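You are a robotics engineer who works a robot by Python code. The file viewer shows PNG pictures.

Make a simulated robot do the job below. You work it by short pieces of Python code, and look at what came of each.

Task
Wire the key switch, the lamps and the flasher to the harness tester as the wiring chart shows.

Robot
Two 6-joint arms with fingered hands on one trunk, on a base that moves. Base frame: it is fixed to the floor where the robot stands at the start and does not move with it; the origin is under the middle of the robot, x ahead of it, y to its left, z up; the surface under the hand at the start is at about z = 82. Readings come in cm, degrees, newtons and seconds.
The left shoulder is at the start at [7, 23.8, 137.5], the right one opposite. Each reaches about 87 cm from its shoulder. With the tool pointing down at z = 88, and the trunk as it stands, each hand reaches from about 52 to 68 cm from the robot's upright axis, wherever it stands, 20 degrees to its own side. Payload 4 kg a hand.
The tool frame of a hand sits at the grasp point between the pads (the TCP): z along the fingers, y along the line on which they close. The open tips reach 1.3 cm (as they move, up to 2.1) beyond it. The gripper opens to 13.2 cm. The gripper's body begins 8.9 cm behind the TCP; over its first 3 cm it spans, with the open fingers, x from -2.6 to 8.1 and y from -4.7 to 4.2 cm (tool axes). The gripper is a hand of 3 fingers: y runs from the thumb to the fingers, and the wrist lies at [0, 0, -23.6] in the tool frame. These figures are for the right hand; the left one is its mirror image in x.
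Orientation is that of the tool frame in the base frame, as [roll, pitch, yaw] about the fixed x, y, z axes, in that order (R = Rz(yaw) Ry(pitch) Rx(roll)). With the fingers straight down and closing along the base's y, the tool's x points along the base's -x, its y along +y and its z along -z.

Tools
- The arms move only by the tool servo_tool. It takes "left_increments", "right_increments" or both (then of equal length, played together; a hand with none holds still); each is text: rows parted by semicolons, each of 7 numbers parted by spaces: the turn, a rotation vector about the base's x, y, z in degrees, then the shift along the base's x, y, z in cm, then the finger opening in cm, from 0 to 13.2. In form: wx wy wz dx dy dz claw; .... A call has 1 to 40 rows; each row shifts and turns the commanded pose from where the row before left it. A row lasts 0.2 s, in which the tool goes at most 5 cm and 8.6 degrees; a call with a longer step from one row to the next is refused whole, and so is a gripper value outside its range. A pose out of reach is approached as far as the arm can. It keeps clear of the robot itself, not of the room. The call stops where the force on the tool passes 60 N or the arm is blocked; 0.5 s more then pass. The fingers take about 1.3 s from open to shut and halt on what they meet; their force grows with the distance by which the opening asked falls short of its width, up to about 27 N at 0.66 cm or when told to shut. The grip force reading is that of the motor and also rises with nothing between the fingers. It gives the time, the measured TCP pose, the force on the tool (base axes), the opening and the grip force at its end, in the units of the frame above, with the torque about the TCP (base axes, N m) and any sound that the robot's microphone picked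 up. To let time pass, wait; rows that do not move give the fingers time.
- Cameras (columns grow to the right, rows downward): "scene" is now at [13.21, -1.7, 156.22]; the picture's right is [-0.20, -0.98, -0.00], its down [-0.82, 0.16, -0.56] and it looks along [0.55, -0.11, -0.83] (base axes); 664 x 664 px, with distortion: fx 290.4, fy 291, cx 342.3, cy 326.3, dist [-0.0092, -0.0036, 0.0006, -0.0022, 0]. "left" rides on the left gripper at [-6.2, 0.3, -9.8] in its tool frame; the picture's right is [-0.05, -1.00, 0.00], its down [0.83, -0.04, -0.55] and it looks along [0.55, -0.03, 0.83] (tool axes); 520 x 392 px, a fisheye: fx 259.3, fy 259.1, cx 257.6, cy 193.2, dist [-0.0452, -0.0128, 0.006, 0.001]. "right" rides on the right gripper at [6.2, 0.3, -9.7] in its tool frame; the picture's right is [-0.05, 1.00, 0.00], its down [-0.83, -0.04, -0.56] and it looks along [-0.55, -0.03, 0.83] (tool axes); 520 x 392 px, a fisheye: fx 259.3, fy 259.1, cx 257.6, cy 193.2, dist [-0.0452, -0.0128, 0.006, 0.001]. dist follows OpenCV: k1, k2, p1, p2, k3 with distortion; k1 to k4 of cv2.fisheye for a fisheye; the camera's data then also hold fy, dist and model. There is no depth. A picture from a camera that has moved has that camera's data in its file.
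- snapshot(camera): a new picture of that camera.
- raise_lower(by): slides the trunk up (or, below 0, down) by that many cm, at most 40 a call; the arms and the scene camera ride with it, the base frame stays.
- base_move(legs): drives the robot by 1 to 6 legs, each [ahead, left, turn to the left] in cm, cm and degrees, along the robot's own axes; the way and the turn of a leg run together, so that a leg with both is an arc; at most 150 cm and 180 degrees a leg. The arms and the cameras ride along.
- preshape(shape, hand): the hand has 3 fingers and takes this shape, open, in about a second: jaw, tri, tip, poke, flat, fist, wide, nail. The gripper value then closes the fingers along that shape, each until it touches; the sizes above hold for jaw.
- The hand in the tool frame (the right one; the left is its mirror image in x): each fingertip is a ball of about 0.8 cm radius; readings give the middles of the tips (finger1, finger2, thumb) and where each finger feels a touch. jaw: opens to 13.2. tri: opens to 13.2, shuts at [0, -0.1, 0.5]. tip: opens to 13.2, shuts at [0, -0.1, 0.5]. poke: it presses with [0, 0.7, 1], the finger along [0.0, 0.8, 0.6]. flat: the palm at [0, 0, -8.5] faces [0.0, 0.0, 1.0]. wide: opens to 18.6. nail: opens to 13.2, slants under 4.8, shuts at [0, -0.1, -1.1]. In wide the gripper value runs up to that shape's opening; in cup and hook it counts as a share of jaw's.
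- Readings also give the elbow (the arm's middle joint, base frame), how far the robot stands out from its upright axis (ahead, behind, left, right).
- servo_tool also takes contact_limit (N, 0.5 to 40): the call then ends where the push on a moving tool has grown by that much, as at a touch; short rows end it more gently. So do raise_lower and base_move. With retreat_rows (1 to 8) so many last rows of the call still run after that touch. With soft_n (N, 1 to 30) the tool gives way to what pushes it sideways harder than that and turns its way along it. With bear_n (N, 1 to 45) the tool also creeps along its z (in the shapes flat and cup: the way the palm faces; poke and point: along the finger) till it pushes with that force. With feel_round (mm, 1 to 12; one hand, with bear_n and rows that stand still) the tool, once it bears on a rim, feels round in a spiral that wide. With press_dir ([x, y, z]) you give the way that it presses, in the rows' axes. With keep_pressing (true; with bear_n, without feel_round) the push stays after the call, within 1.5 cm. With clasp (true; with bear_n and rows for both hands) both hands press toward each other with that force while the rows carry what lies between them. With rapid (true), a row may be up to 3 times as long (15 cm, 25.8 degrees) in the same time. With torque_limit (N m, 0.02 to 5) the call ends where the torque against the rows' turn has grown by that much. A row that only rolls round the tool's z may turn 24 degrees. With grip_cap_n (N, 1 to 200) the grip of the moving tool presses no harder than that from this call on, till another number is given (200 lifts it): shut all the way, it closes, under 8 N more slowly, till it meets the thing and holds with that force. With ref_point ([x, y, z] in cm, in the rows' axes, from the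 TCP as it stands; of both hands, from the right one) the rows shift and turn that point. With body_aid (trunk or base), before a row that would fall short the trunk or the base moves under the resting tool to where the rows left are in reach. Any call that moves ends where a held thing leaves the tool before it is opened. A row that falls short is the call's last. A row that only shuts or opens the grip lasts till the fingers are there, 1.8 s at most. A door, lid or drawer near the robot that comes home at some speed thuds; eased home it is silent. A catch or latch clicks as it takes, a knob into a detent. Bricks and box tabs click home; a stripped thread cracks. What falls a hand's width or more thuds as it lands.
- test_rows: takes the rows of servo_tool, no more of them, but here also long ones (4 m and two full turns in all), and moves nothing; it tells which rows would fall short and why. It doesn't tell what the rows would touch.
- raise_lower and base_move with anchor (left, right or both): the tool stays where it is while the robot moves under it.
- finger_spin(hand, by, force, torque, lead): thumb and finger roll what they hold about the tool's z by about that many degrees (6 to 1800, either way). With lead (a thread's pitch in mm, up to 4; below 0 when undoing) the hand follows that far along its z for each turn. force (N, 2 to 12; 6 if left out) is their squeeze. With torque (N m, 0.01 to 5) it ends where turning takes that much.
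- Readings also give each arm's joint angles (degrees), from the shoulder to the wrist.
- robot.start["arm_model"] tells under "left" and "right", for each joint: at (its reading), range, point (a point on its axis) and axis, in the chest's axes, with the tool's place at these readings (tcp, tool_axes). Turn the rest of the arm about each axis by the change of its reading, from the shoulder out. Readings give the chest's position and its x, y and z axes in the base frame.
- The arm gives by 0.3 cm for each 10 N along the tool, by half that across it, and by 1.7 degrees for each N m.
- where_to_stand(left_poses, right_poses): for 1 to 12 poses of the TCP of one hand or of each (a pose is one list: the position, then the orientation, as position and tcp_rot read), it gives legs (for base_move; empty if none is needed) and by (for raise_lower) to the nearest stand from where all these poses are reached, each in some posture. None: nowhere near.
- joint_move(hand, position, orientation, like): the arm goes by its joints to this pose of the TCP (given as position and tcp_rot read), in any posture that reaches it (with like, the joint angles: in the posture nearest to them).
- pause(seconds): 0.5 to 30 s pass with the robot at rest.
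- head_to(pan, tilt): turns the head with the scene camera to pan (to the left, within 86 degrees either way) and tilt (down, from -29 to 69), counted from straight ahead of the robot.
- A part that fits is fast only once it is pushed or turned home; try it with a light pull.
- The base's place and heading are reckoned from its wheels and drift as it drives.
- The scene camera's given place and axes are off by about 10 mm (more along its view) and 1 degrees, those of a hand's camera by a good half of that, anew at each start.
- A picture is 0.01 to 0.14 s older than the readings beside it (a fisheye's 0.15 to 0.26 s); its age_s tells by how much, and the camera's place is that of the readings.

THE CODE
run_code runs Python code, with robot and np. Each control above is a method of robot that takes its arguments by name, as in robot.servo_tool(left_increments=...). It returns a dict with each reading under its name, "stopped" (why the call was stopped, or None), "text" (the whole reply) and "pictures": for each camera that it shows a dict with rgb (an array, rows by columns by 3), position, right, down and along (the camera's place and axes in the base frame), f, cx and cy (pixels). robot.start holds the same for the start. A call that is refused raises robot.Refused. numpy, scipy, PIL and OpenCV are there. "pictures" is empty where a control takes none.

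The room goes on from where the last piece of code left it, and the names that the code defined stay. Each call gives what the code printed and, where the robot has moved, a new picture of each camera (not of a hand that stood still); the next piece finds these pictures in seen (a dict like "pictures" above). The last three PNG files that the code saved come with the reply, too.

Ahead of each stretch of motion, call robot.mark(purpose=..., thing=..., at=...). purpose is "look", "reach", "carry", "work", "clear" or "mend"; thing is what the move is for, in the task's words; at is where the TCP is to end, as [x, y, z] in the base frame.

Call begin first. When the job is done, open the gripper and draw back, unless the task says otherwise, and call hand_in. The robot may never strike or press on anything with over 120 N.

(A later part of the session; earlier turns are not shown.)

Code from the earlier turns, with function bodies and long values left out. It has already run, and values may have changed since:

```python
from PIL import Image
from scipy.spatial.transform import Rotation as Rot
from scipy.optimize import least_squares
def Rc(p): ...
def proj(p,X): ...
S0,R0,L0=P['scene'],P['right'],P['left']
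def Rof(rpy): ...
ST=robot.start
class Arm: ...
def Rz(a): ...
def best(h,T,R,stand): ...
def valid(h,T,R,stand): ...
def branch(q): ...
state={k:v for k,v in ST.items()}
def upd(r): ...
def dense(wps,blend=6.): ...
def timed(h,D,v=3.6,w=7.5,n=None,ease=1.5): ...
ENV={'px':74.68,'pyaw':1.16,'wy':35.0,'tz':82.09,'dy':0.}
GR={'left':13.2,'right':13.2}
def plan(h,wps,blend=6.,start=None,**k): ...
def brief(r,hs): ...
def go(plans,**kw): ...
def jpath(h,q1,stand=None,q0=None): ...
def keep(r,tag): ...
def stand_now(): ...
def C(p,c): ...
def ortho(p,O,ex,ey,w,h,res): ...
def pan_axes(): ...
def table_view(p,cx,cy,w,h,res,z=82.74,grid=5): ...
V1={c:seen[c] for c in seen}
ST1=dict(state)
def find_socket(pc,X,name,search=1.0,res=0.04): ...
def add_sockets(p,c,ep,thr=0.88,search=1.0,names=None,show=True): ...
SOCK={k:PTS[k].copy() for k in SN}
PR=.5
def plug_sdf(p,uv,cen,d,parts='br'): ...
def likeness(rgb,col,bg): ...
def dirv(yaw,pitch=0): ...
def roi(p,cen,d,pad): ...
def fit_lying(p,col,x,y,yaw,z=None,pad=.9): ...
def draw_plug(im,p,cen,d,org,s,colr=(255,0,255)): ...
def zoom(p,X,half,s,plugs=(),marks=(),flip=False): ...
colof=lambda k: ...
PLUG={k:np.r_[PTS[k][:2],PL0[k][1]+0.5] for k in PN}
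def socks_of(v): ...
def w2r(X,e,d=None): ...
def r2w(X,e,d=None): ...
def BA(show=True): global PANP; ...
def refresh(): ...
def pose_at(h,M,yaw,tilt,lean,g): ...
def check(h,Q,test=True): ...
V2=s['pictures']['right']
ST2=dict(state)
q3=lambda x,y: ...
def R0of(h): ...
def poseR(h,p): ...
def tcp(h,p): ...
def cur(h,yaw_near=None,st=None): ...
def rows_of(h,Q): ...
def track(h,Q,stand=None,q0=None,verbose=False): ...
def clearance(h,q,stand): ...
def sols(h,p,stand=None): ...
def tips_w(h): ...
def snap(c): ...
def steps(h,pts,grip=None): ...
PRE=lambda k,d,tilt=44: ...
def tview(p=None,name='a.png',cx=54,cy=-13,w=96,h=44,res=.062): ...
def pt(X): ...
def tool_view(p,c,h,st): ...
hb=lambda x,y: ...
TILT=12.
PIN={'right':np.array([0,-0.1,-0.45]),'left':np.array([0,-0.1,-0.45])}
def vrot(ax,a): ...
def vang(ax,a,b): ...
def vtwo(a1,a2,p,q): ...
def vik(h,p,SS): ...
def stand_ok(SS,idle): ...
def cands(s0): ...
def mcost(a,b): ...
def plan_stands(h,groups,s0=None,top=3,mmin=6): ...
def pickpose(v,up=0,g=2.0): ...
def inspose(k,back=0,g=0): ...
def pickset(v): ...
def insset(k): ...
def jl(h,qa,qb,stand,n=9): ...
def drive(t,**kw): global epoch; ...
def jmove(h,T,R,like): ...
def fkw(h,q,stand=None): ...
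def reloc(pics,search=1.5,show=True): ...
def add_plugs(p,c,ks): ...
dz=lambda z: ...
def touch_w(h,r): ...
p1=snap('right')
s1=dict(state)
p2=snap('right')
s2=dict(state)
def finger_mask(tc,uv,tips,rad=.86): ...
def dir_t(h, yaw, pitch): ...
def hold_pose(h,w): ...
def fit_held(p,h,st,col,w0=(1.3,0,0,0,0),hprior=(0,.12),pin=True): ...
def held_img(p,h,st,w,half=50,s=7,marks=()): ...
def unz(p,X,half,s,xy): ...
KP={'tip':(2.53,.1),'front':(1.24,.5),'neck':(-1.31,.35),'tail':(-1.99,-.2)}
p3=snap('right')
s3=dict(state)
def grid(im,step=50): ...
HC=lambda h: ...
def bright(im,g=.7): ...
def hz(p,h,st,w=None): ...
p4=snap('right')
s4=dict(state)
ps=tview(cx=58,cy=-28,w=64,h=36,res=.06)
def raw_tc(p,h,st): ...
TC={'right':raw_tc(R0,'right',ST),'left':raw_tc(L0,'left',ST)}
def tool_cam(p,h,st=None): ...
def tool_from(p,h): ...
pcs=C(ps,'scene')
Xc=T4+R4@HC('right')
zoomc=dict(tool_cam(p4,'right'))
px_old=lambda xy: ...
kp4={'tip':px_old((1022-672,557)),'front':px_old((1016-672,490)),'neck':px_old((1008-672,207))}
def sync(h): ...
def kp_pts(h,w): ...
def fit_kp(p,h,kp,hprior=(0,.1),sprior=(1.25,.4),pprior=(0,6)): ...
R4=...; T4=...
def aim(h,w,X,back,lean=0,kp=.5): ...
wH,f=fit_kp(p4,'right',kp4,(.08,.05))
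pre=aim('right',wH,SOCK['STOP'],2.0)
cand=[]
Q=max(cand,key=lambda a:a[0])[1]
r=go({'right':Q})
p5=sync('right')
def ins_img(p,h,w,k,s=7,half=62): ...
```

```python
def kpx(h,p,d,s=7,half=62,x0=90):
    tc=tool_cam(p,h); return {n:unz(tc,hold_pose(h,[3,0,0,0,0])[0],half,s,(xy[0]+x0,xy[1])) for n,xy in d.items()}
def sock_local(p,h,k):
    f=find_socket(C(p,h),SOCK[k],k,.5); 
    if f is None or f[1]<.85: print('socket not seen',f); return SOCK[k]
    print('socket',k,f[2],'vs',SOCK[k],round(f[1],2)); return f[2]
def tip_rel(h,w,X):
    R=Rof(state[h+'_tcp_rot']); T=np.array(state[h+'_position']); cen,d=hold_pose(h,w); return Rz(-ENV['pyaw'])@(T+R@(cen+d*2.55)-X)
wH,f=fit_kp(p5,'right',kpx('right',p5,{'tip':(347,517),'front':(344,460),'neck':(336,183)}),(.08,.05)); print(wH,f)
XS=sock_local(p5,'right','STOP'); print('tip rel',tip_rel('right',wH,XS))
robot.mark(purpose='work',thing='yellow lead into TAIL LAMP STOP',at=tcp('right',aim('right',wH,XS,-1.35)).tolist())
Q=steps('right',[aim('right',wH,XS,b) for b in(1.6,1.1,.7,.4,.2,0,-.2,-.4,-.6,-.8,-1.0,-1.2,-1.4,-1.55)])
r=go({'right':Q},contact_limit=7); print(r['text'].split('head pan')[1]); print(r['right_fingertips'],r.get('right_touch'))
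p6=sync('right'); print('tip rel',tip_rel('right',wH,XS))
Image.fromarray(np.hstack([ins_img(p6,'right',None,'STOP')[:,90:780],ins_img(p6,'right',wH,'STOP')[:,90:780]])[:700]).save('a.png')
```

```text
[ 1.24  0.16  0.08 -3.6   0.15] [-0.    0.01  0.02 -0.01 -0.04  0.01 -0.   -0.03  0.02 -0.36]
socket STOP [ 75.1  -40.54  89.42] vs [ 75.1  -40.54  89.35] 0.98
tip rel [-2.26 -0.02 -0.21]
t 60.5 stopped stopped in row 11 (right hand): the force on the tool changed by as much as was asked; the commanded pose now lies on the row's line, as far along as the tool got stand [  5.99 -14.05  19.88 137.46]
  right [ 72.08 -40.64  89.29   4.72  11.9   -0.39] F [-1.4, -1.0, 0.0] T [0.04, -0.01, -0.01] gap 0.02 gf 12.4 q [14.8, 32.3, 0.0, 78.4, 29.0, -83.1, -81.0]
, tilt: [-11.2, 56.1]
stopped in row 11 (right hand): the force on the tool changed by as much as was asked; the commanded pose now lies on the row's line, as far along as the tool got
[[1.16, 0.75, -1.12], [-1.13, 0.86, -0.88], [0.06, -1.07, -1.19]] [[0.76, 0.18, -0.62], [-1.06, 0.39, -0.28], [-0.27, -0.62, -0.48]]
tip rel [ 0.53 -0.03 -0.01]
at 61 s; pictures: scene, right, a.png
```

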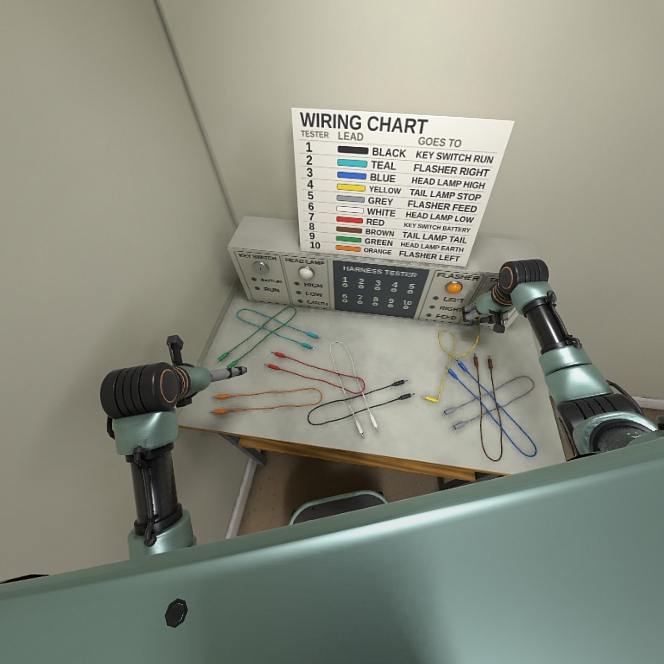

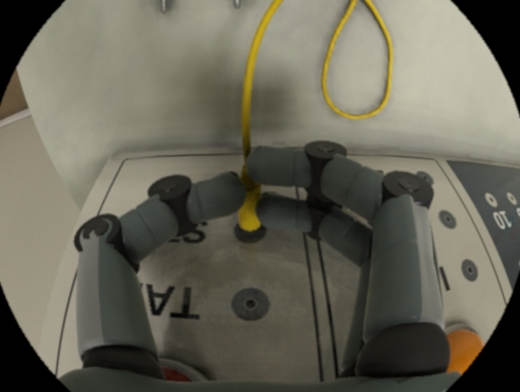

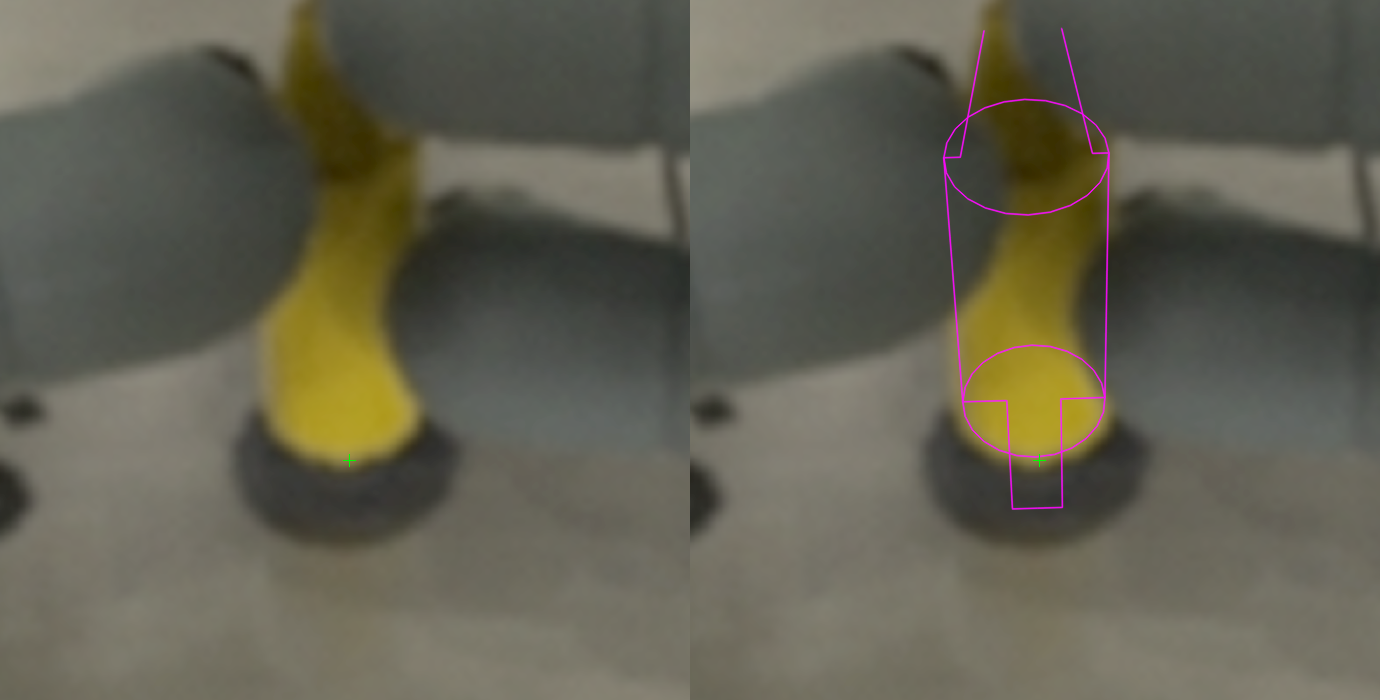

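```python
c=np.r_[cur('right'),0]; n_=dirv(ENV['pyaw'])
Q=steps('right',[c+np.r_[n_*b,0,0,0,0] for b in(.1,.25,.4,.55,.7,.85,.95,.95,.95)])
r=go({'right':Q},contact_limit=18,grip_cap_n=18); print(r['text'].split('head pan')[1]); print(r['right_fingertips'],r.get('right_touch'))
p7=sync('right'); print('tip rel',tip_rel('right',wH,XS))
Image.fromarray(np.hstack([ins_img(p7,'right',None,'STOP')[:,90:780],ins_img(p7,'right',wH,'STOP')[:,90:780]])[:700]).save('a.png')
```

```text
t 62.5 stopped None stand [  5.53 -14.22  19.86 137.38]
  right [ 72.28 -40.71  89.21   4.54  11.4   -0.29] F [-14.4, -0.8, 1.2] T [-0.03, -0.11, -0.07] gap 0.04 gf 18.1 q [16.4, 31.6, 0.0, 76.2, 28.4, -83.3, -81.9]
, tilt: [-11.2, 56.1]
[[1.16, 0.75, -1.12], [-1.13, 0.86, -0.88], [0.06, -1.07, -1.19]] [[0.83, 0.24, -0.61], [-1.03, 0.42, -0.33], [-0.39, -0.56, -0.49]]
tip rel [0.85 0.05 0.02]
at 63 s; pictures: scene, a.png
```

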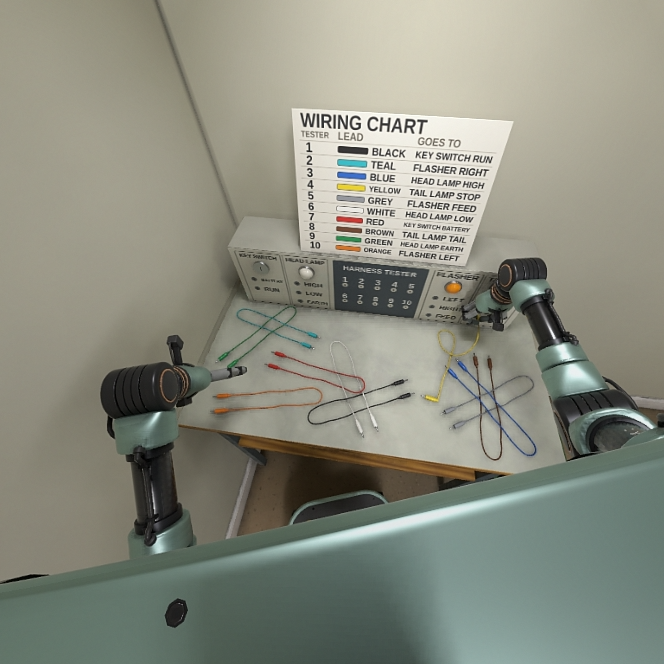

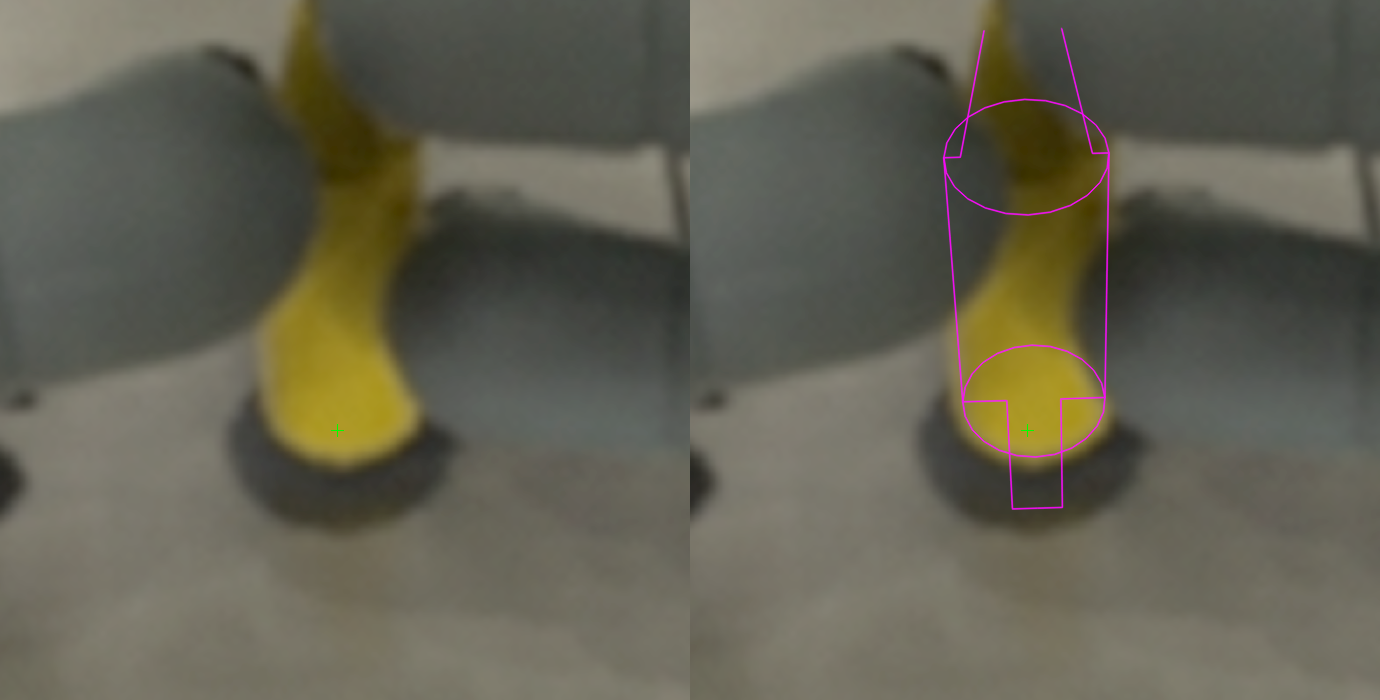

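```python
r=upd(robot.pause(seconds=0.6)); brief(r,['right']); print(r['text'].split('head pan')[1])
p7=sync('right'); ps=snap('scene'); pcs=C(ps,'scene')
for k in('TAIL','RIGHT','FEED','LEFT'):
    f=find_socket(C(p7,'right'),SOCK[k],k,.6); print(k,None if f is None else (f[1],f[2]-SOCK[k]))
R=Rof(state['right_tcp_rot']); T=np.array(state['right_position']); cen,d=hold_pose('right',wH)
Image.fromarray(np.hstack([bright(zoom(pcs,XS,22,15)),bright(zoom(pcs,XS,22,15,[(T+R@cen,R@d)],[XS]))])).save('a.png')
```

```text
t 63.1 stopped None stand [  5.53 -14.22  19.87 137.38]
  right [ 72.29 -40.71  89.21   4.54  11.4   -0.29] F [-15.3, -2.1, 2.5] T [0.03, -0.08, -0.04] gap 0.04 gf 17.9 q [16.4, 31.6, 0.0, 76.2, 28.4, -83.3, -81.9]
, tilt: [-11.2, 56.1]
TAIL (0.942562997341156, array([-0.  ,  0.02,  0.05]))
RIGHT (0.9896243214607239, array([-0.  ,  0.06,  0.09]))
FEED (0.6168336272239685, array([-0.  ,  0.1 ,  0.09]))
LEFT (0.9922703504562378, array([-0.  ,  0.06,  0.07]))
at 63 s; pictures: scene, a.png
```

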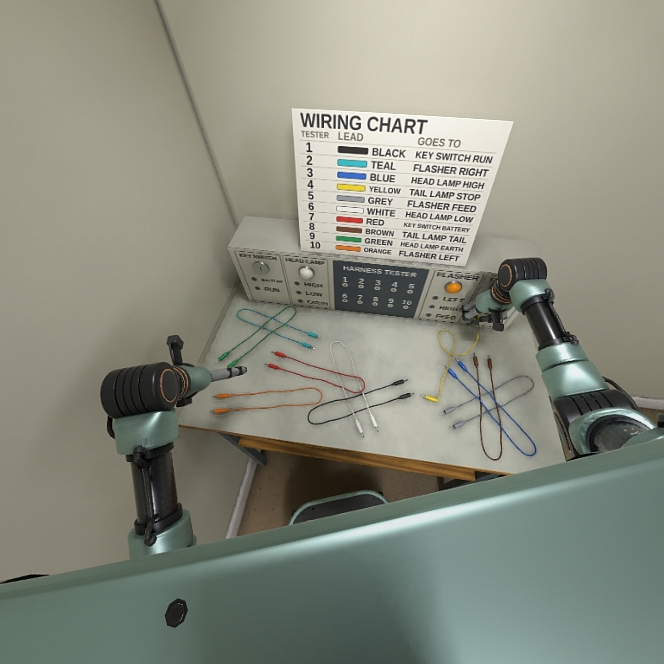

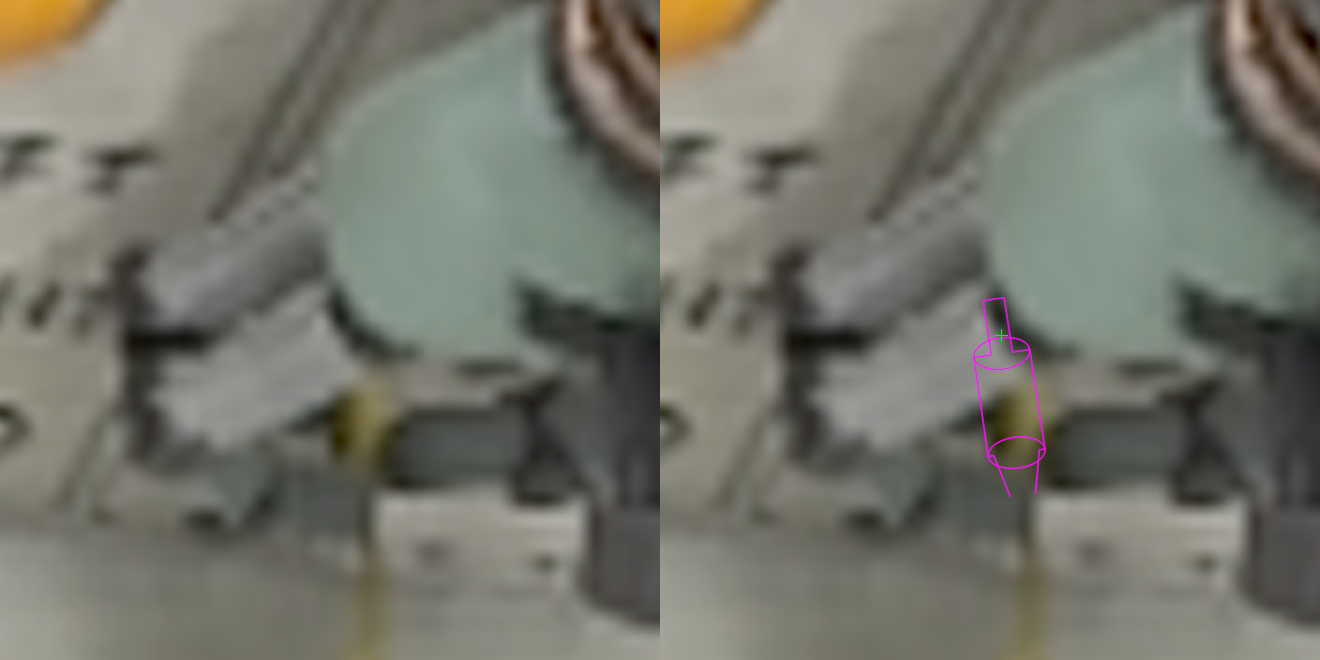

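```python
c=np.r_[cur('right'),0]
Q=steps('right',[c+np.r_[n_*b,0,0,0,0]+np.array([0,-.08,.1,0,-1.0,0,0])*k for b,k in((0,.5),(0,1),(.15,1),(.3,1),(.4,1),(.4,1),(.4,1),(.4,1))])
r=go({'right':Q},contact_limit=12,grip_cap_n=25); print(r['text'].split('head pan')[1]); print(r['right_fingertips'],r.get('right_touch'))
p8=sync('right'); print('tip rel',tip_rel('right',wH,XS))
Image.fromarray(np.hstack([ins_img(p7,'right',None,'STOP')[:,90:780],ins_img(p8,'right',None,'STOP')[:,90:780]])[:700]).save('a.png')
```

```text
t 65.0 stopped None stand [  5.52 -14.18  19.87 137.38]
  right [ 72.66 -40.73  89.33   4.46  10.5   -0.2 ] F [-14.8, -0.3, 1.3] T [0.02, -0.09, -0.02] gap 0.01 gf 24.4 q [18.2, 31.2, 0.0, 74.0, 28.1, -84.2, -82.9]
, tilt: [-11.2, 56.1]
heard: snap
[[1.16, 0.75, -1.12], [-1.13, 0.86, -0.88], [-0.02, -0.99, -1.18]] [[0.78, 0.19, -0.51], [-1.07, 0.42, -0.34], [-0.34, -0.61, -0.43]]
tip rel [ 1.35  0.02 -0.04]
at 65 s; pictures: scene, right, a.png
```

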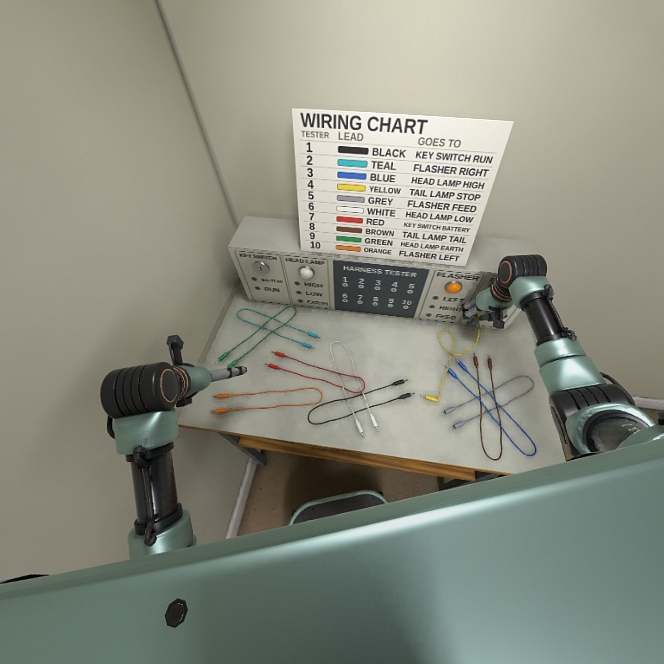

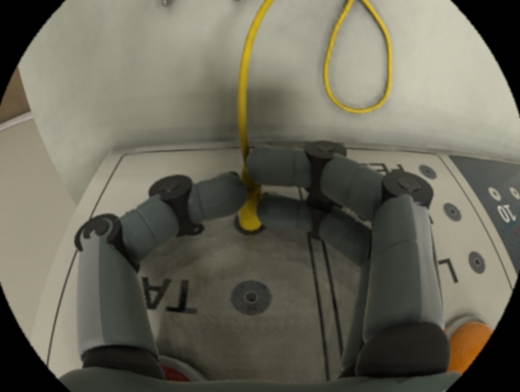

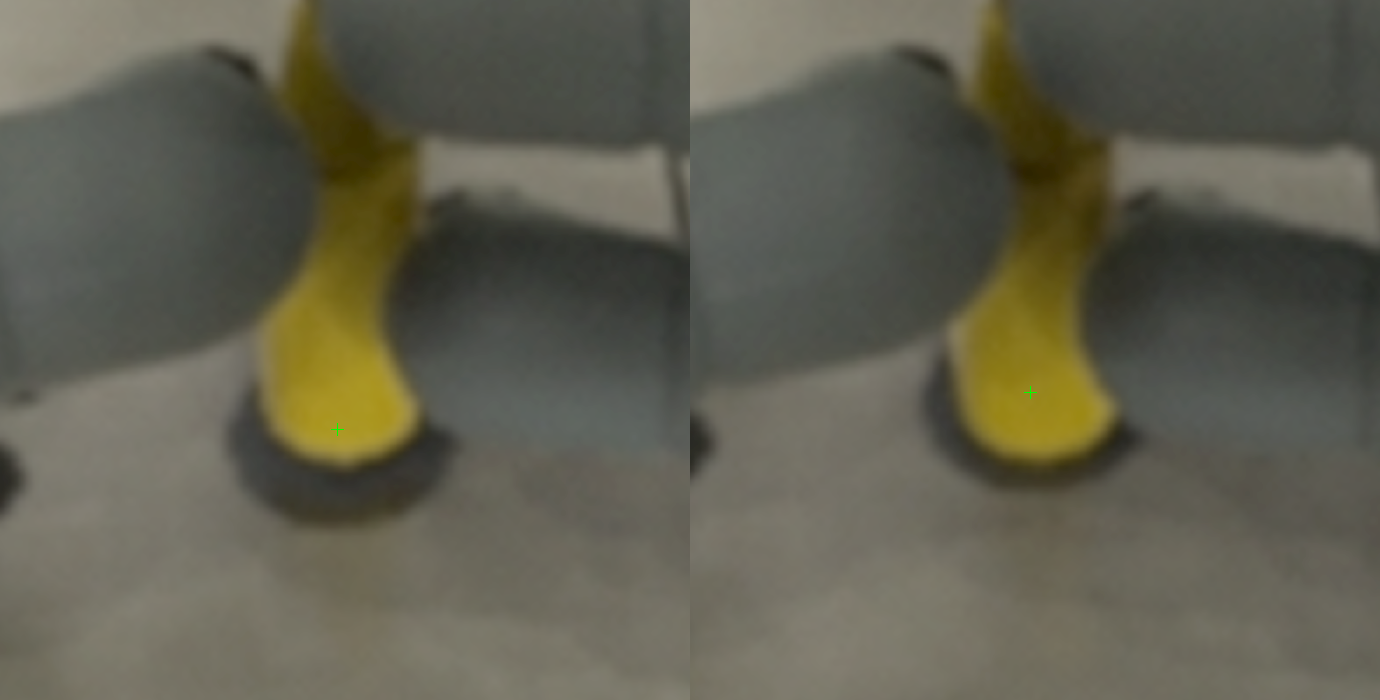

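```python
c=np.r_[cur('right'),0]
Q=steps('right',[c+np.r_[n_*b,0,0,0,0] for b in(-.35,-.7,-.8,-.8,-.8)])
r=go({'right':Q}); print(r['text'].split('head pan')[1]); p9=sync('right'); print('tip rel',tip_rel('right',wH,XS))
DONE={'STOP':'yellow'}
ps=tview(cx=55,cy=-28,w=64,h=42,res=.055); pcs=C(ps,'scene')
for k,g in(('brownA',(63,-41.5,0)),('brownB',(63,-45.6,0))):
    v,q=fit_lying(pcs,'brown',*g); PLUG[k]=v; print(k,v,q)
o=plan_stands('right',[pickset(PLUG['brownB']),insset('TAIL'),pickset(PLUG['brownA']),insset('8')],top=2)
```

```text
t 66.9 stopped None stand [  5.98 -13.95  19.88 137.43]
  right [ 72.73 -40.68  89.51   4.46  10.8   -0.2 ] F [1.8, 0.7, 0.1] T [0.0, 0.03, 0.01] gap 0.01 gf 17.6 q [17.0, 31.8, 0.0, 76.1, 28.6, -84.3, -82.0]
, tilt: [-11.2, 56.1]
tip rel [1.17 0.01 0.04]
brownA [ 62.65 -41.59   3.3 ] 0.9398129198252365
brownB [ 62.51 -45.57  -0.99] 0.9424453657319389
right cost 0.0 | [6.0, -13.9, 19.9, 137.4] m42 q[-10, 41, 0, 90, 36, -69, -68] | [6.0, -13.9, 19.9, 137.4] m24 q[16, 35, 0, 83, 31, -89, -76] | [6.0, -13.9, 19.9, 137.4] m35 q[-8, 35, 0, 92, 31, -73, -71] | [6.0, -13.9, 19.9, 137.4] m17 q[32, -7, 0, 61, -10, -82, -68]
right cost 0.0 | [6.0, -13.9, 19.9, 137.4] m42 q[-10, 41, 0, 90, 36, -69, -68] | [6.0, -13.9, 19.9, 137.4] m24 q[16, 35, 0, 83, 31, -89, -76] | [6.0, -13.9, 19.9, 137.4] m35 q[-8, 35, 0, 92, 31, -73, -71] | [6.0, -13.9, 19.9, 137.4] m17 q[32, -7, 0, 61, -10, -82, -68]
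at 67 s; pictures: scene, a.png
```

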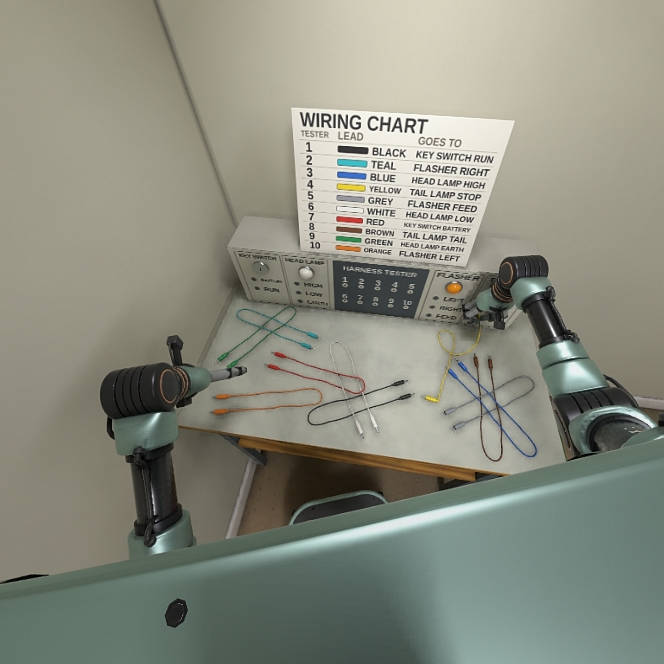

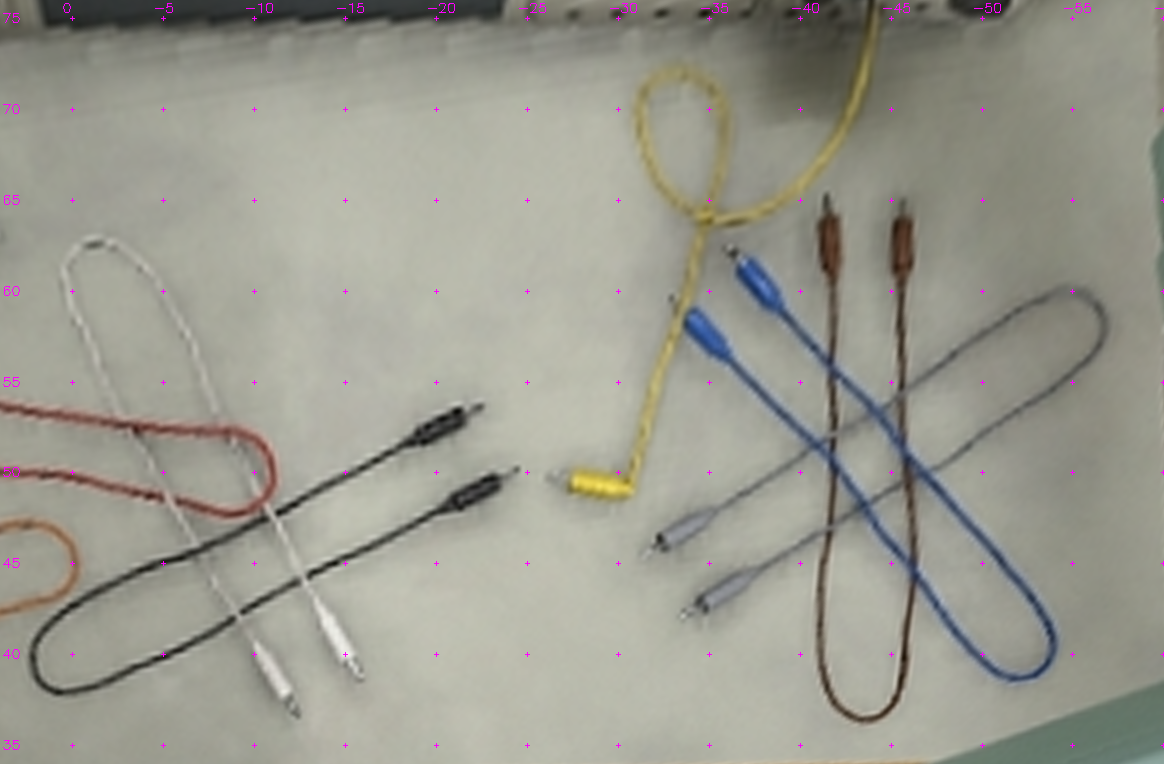

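```python
OPEN=1.8
def leave_wps(h):
    c=np.r_[cur(h),OPEN+.2]; n_=dirv(ENV['pyaw'])
    return [c+np.r_[-.5*n_,0,0,0,0]+[0,0,2.0,0,0,0,0],c+np.r_[-5*n_,0,0,0,0]+[0,0,4.5,0,0,0,0]]
def with_release(h,Q):
    a=Q[0].copy(); a[6]=OPEN+.2; Q=Q.copy(); return np.r_[[Q[0]],[a],Q[1:]]
def look_lying(h,col,v,name='a.png'):
    p=sync(h); pc=C(p,h); w,q=fit_lying(pc,col,*v); print('plug',w,'q %.2f'%q,'moved',w-v)
    cen=np.r_[w[:2],ENV['tz']+PR]; Image.fromarray(bright(zoom(pc,cen+[0,0,.8],65,5,[(cen,dirv(w[2]))]))).save(name); return w
robot.mark(purpose='clear',thing='yellow lead',at=tcp('right',leave_wps('right')[-1]).tolist())
sync('right'); GR['right']=OPEN+.2
r=upd(robot.servo_tool(right_increments='0 0 0 0 0 0 %.2f'%GR['right'])); print(r['right_fingertips'],r['right_force'])
sync('right'); v=PLUG['brownB']; g=pickpose(v,2.6,OPEN)
robot.mark(purpose='reach',thing='brown lead',at=tcp('right',pickpose(v)).tolist())
Q=plan('right',leave_wps('right')+[g+[0,0,4,0,0,0,0],g],blend=[1.5,4,3],v=3); assert check('right',Q)
r=go({'right':Q}); print(r['right_fingertips'])
v=look_lying('right','brown',v)
```

```text
[[1.16, 1.77, -1.09], [-1.13, 1.87, -1.06], [0.03, -1.91, -1.16]] [-0.8, -0.5, 0.5]
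right {'margin': 26.3, 'clear': (1.3, 'fin/panel'), 'jump': 8, 'q': [-11, 44, 0, 94, 39, -71, -65], 'n': 8}
t 70.0 stopped None stand [  5.9  -13.95  19.88 137.33]
  right [ 61.42 -45.54  84.93  -0.96  12.1    0.2 ] F [-0.9, 0.0, -0.2] T [0.01, -0.02, -0.01] gap 1.94 gf 0.0 q [-11.3, 44.3, 0.0, 94.7, 38.5, -71.0, -64.6]
[[1.14, 1.71, -1.11], [-1.2, 1.69, -1.09], [0.04, -1.83, -1.24]]
plug [ 62.28 -45.24  -0.2 ] q 0.97 moved [-0.23  0.33  0.79]
at 70 s; pictures: scene, right, a.png
```

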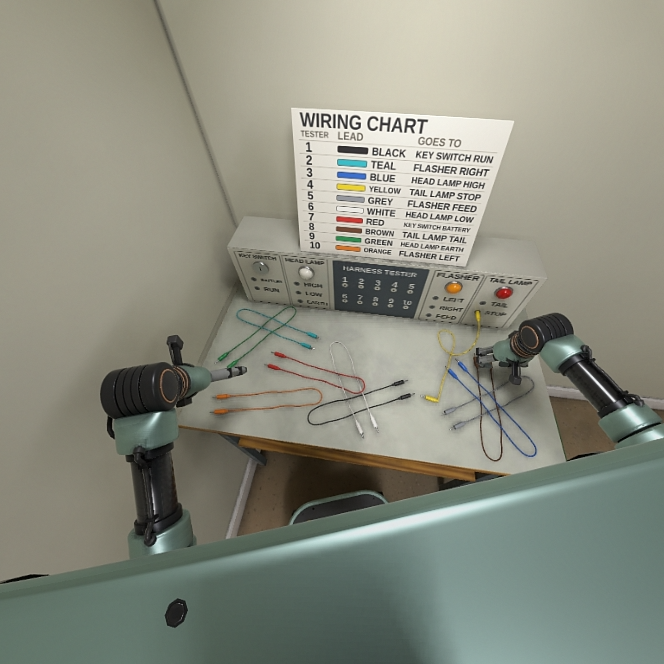

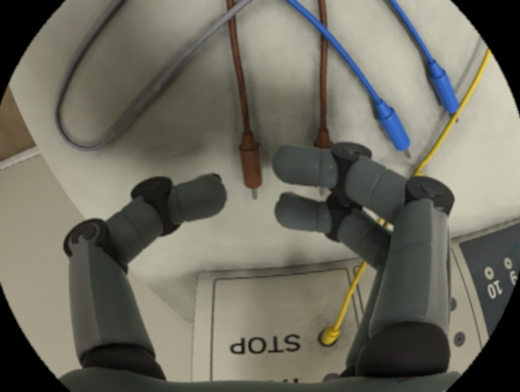

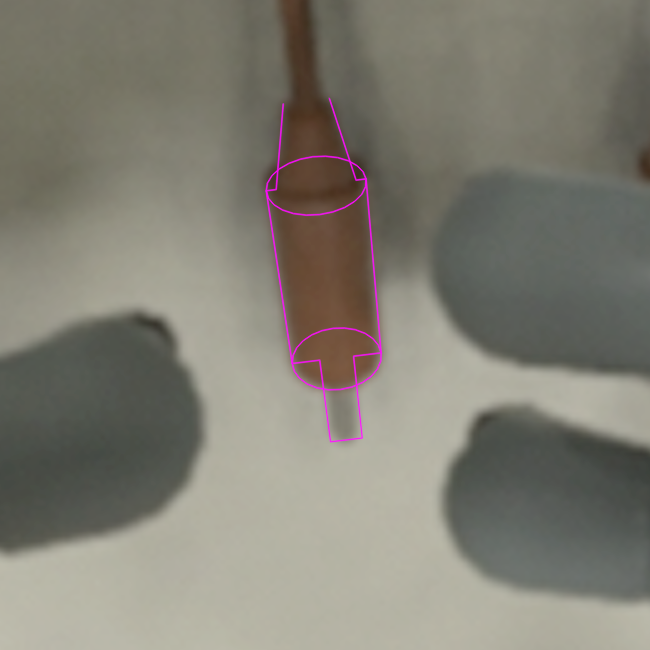

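```python
WN={'right':np.array([1.25,.15,.08,-3.5,.5]),'left':np.array([1.25,-.15,.08,3.5,.5])}
def descend(h,v,limit=3,lean=0):
    G=pickpose(v,0,OPEN-.1); G[5]=lean; c=np.r_[cur(h,v[2]),OPEN-.1]; dz=lambda z:G+[0,0,z,0,0,0,0]
    Q=steps(h,[dz(z) for z in(1.9,1.2,.65,.3,.1,-.05,-.18,-.3,-.42)])
    r=go({h:Q},contact_limit=limit); p=sync(h); e=cur(h,v[2])-G[:6]; print('  off',e,'touch',touch_w(h,r)); return e,r
def close(h):
    r=upd(robot.servo_tool(**{h+'_increments':'0 0 0 0 0 0 0;0 0 0 0 0 0 0'},grip_cap_n=6,bear_n=3.5,press_dir=[0,0,-1])); GR[h]=0
    t=np.array(r[h+'_fingertips']); print('  closed',r[h+'_fingertips'],'gf',r[h+'_gripper_force'],touch_w(h,r)); sync(h)
    return t[1:,1].max()-t[2,1]>1.6 or t[0,1]-t[2,1]>1.6
def lift_wp(h,up=3.5): 
    c=np.r_[cur(h),0]; c[2]+=up; return c
def pre_wps(h,k,dz=1.5):
    pre=aim(h,WN[h],SOCK[k],1.8); return [pre+np.r_[-5*dirv(ENV['pyaw']),0,0,0,0]+[0,0,dz,0,0,0,0],pre]
def look_held(h,k):
    global PH
    PH=sync(h); w=WN[h]
    Image.fromarray(np.hstack([ins_img(PH,h,None,k)[:800,140:730],ins_img(PH,h,w,k)[:800,140:730]])).save('a.png'); return PH
e,r=descend('right',v); assert e[2]<.12
assert close('right')
robot.mark(purpose='carry',thing='brown lead',at=tcp('right',inspose('TAIL')).tolist())
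Q=plan('right',[lift_wp('right',6)]+pre_wps('right','TAIL'),blend=[3,3],v=2.8); assert check('right',Q)
r=go({'right':Q},grip_cap_n=14); print(r['right_fingertips'],r.get('right_touch'))
look_held('right','TAIL')
```

```text
t 72.3 stopped stopped in row 8 (right hand): the force on the tool changed by as much as was asked; the commanded pose now lies on the row's line, as far along as the tool got stand [  5.88 -13.95  19.88 137.32]
  right [ 61.02 -45.27  82.54  -0.08  12.     0.1 ] F [0.4, -0.1, 0.5] T [0.03, -0.02, -0.01] gap 1.76 gf 0.1 q [-10.1, 40.4, 0.0, 90.5, 36.0, -69.0, -68.5]
  off [ 0.06 -0.1  -0.02  0.1  -0.02  0.07] touch []
  closed [[1.2, 0.41, -1.03], [-1.21, 0.99, -1.06], [0.0, -1.29, -1.07]] gf 5.7 [[60.46, -45.4, 82.45], [62.36, -44.9, 82.82], [61.36, -46.04, 82.54]]
right {'margin': 26.4, 'clear': (3.9, 'fin/table'), 'jump': 6, 'q': [10, 37, 0, 89, 34, -88, -76], 'n': 9}
t 76.5 stopped None stand [  5.98 -14.06  19.88 137.34]
  right [ 69.44 -40.84  93.19   4.82  11.9    0.1 ] F [0.4, 0.9, -0.1] T [0.01, 0.0, -0.01] gap 0.01 gf 9.8 q [9.5, 38.0, 0.0, 90.3, 35.0, -88.3, -75.0]
[[1.18, 0.21, -1.16], [-1.14, 0.84, -1.12], [0.02, -1.2, -1.09]] [[0.57, -0.19, -0.52], [-0.63, 0.41, -0.25], [-0.2, -0.65, -0.16]]
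at 77 s; pictures: scene, right, a.png
```

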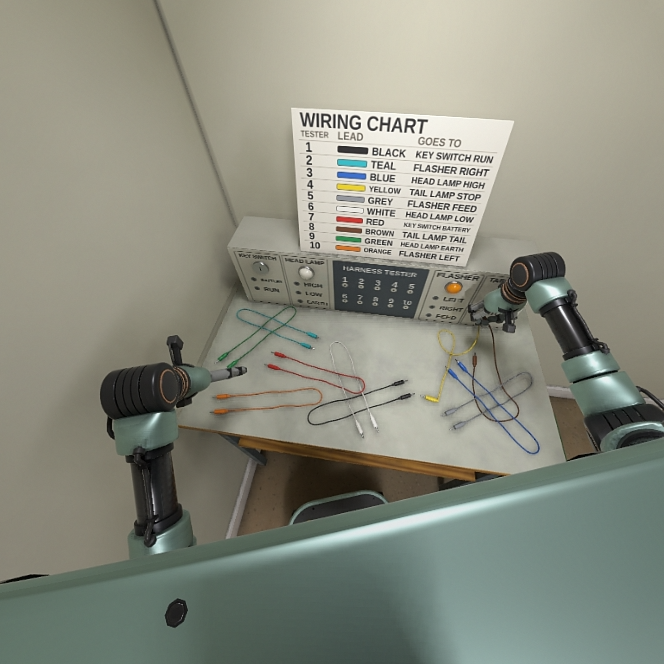

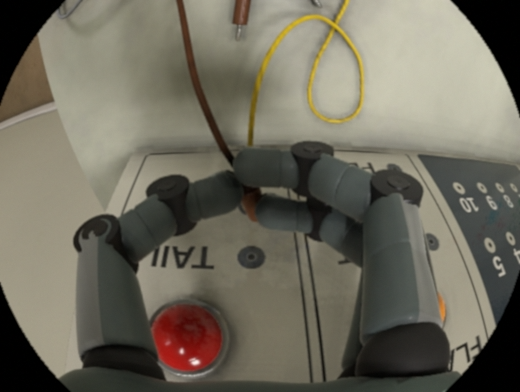

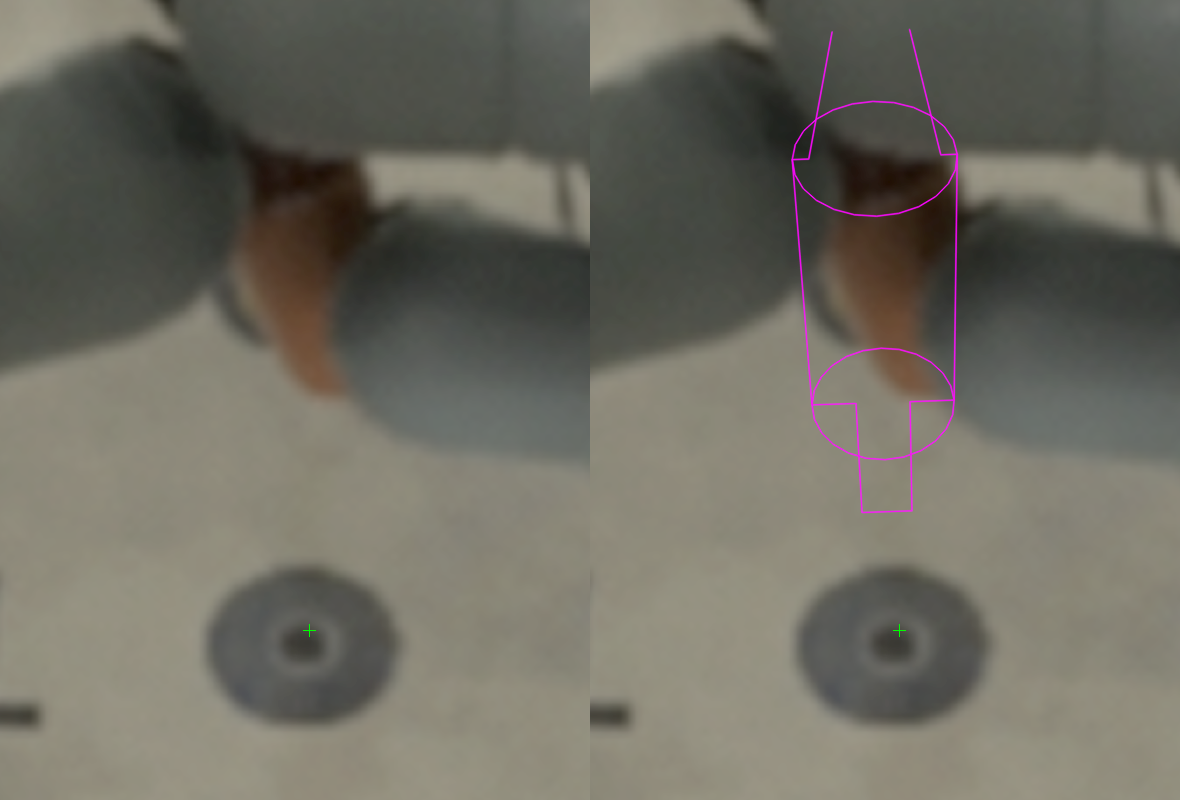

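```python
TILT=9.5; SP=-1.12
PIN={'right':np.array([0,-0.03,-0.45]),'left':np.array([0,-0.03,-0.45])}
sync('right')
put=np.array([62,-47.2,ENV['tz']+PR+.55,-6,11,0,0])
robot.mark(purpose='mend',thing='brown lead',at=tcp('right',put).tolist())
Q=plan('right',[[64,-45,91,0,12,0,0],put+[0,0,2.5,0,0,0,0],put],blend=[4,1.5],v=2.4,ease=2.5); assert check('right',Q)
Q=np.r_[Q,[put+[0,0,0,0,0,0,OPEN+.2]]]
r=go({'right':Q}); print(r['right_fingertips'],r.get('right_touch'))
v=look_lying('right','brown',np.array([63.2,-47.2,3.]))
```

```text
right {'margin': 27.2, 'clear': (3.5, 'fin/table'), 'jump': 4, 'q': [-8, 42, 0, 87, 38, -70, -65], 'n': 10}
t 82.6 stopped None stand [  5.96 -14.06  19.88 137.34]
  right [ 62.   -47.1   82.98  -5.9   11.     0.  ] F [0.8, -0.8, 0.4] T [0.05, 0.03, -0.02] gap 2.03 gf 0.0 q [-8.3, 42.0, 0.0, 87.7, 37.4, -70.0, -64.6]
[[1.26, 1.8, -1.07], [-1.26, 1.85, -1.14], [-0.03, -1.85, -1.16]] None
plug [ 63.95 -47.2   -7.36] q 0.97 moved [  0.75  -0.   -10.36]
at 83 s; pictures: scene, right, a.png
```

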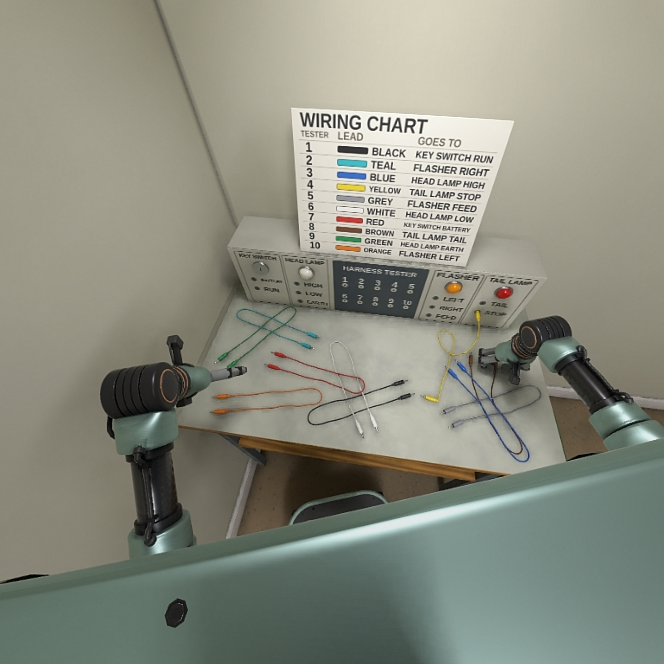

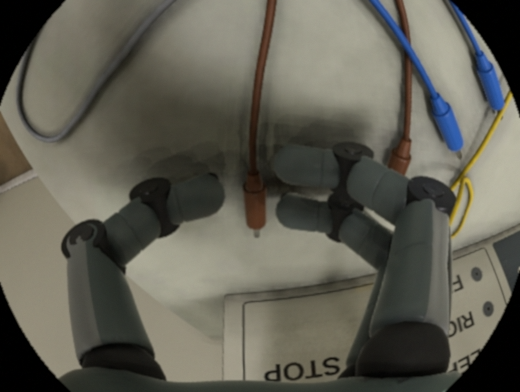

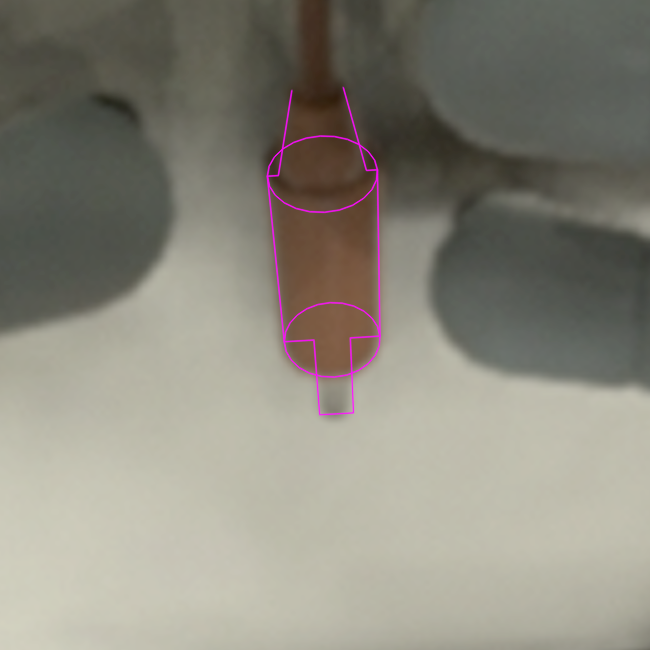

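```python
def descend(h,v,deep=-.45,lean=0):
    G=pickpose(v,0,OPEN-.1); G[5]=lean; c=np.r_[cur(h,v[2]),OPEN-.1]; dz=lambda z:G+[0,0,z,0,0,0,0]; h0=c[2]-G[2]
    zs=[z for z in(1.8,1.0,.4) if z<h0-.3] or [h0-.05,.3]
    Q=steps(h,[dz(z) for z in zs+[0,deep*.6,deep,deep]])
    if h0>2: Q[1,[0,1,3]]=(Q[0,[0,1,3]]*.4+Q[1,[0,1,3]]*.6)
    r=go({h:Q}); p=sync(h); e=cur(h,v[2])-G[:6]; print('  off',e,'tips z',tips_w(h)[:,2],'touch',touch_w(h,r)); return e,r
def close(h):
    r=upd(robot.servo_tool(**{h+'_increments':'0 0 0 0 0 0 0'},grip_cap_n=8)); GR[h]=0; sync(h)
    t=np.array(r[h+'_fingertips']); print('  closed',r[h+'_fingertips'],'F',r[h+'_force'],'gf',r[h+'_gripper_force'],touch_w(h,r))
    return t[:2,1].max()-t[2,1]>1.7
e,r=descend('right',v)
assert e[2]<-.1 and r['right_force'][2]<12
assert close('right')
pA=snap('right')
c=np.r_[cur('right'),0]
r=go({'right':steps('right',[c+[0,0,z,0,0,0,0] for z in(.6,1.5,2.6,3.4)])},grip_cap_n=14); print(r['right_fingertips'],r.get('right_touch'))
pB=sync('right')
Image.fromarray(np.hstack([hz(pA,'right',None,WN['right']),hz(pB,'right',None,WN['right'])])).save('a.png')
```

```text
t 84.1 stopped None stand [  5.93 -14.02  19.88 137.35]
  right [ 62.89 -46.82  82.2   -7.32   9.5    0.49] F [1.0, 0.4, 3.0] T [0.04, 0.07, 0.01] gap 1.71 gf 0.2 q [-4.7, 39.8, 0.0, 83.7, 36.8, -71.6, -66.0]
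  off [-0.04  0.16 -0.24  0.04 -0.02  0.44] tips z [82.78 83.12 83.03] touch [[61.48, -45.61, 81.94], None, None]
  closed [[1.24, 0.97, -1.21], [-1.25, 1.14, -1.01], [0.06, -1.14, -1.02]] F [-0.2, 1.6, 5.6] gf 1.5 [[61.55, -45.56, 82.05], [63.98, -46.17, 82.65], [62.79, -47.0, 82.47]]
t 86.1 stopped None stand [  5.81 -14.16  19.88 137.45]
  right [ 62.72 -46.88  85.38  -7.33   9.4    0.39] F [-0.4, -0.5, 0.8] T [-0.03, 0.02, -0.02] gap 0.37 gf 9.9 q [-6.6, 44.4, 0.0, 89.7, 40.3, -74.5, -62.2]
[[1.25, 0.83, -1.18], [-1.21, 1.01, -1.12], [-0.07, -1.18, -1.23]] [[0.92, 0.4, -0.91], [-0.91, 0.38, -0.6], [-0.17, -0.47, -0.62]]
at 86 s; pictures: scene, right, a.png
```

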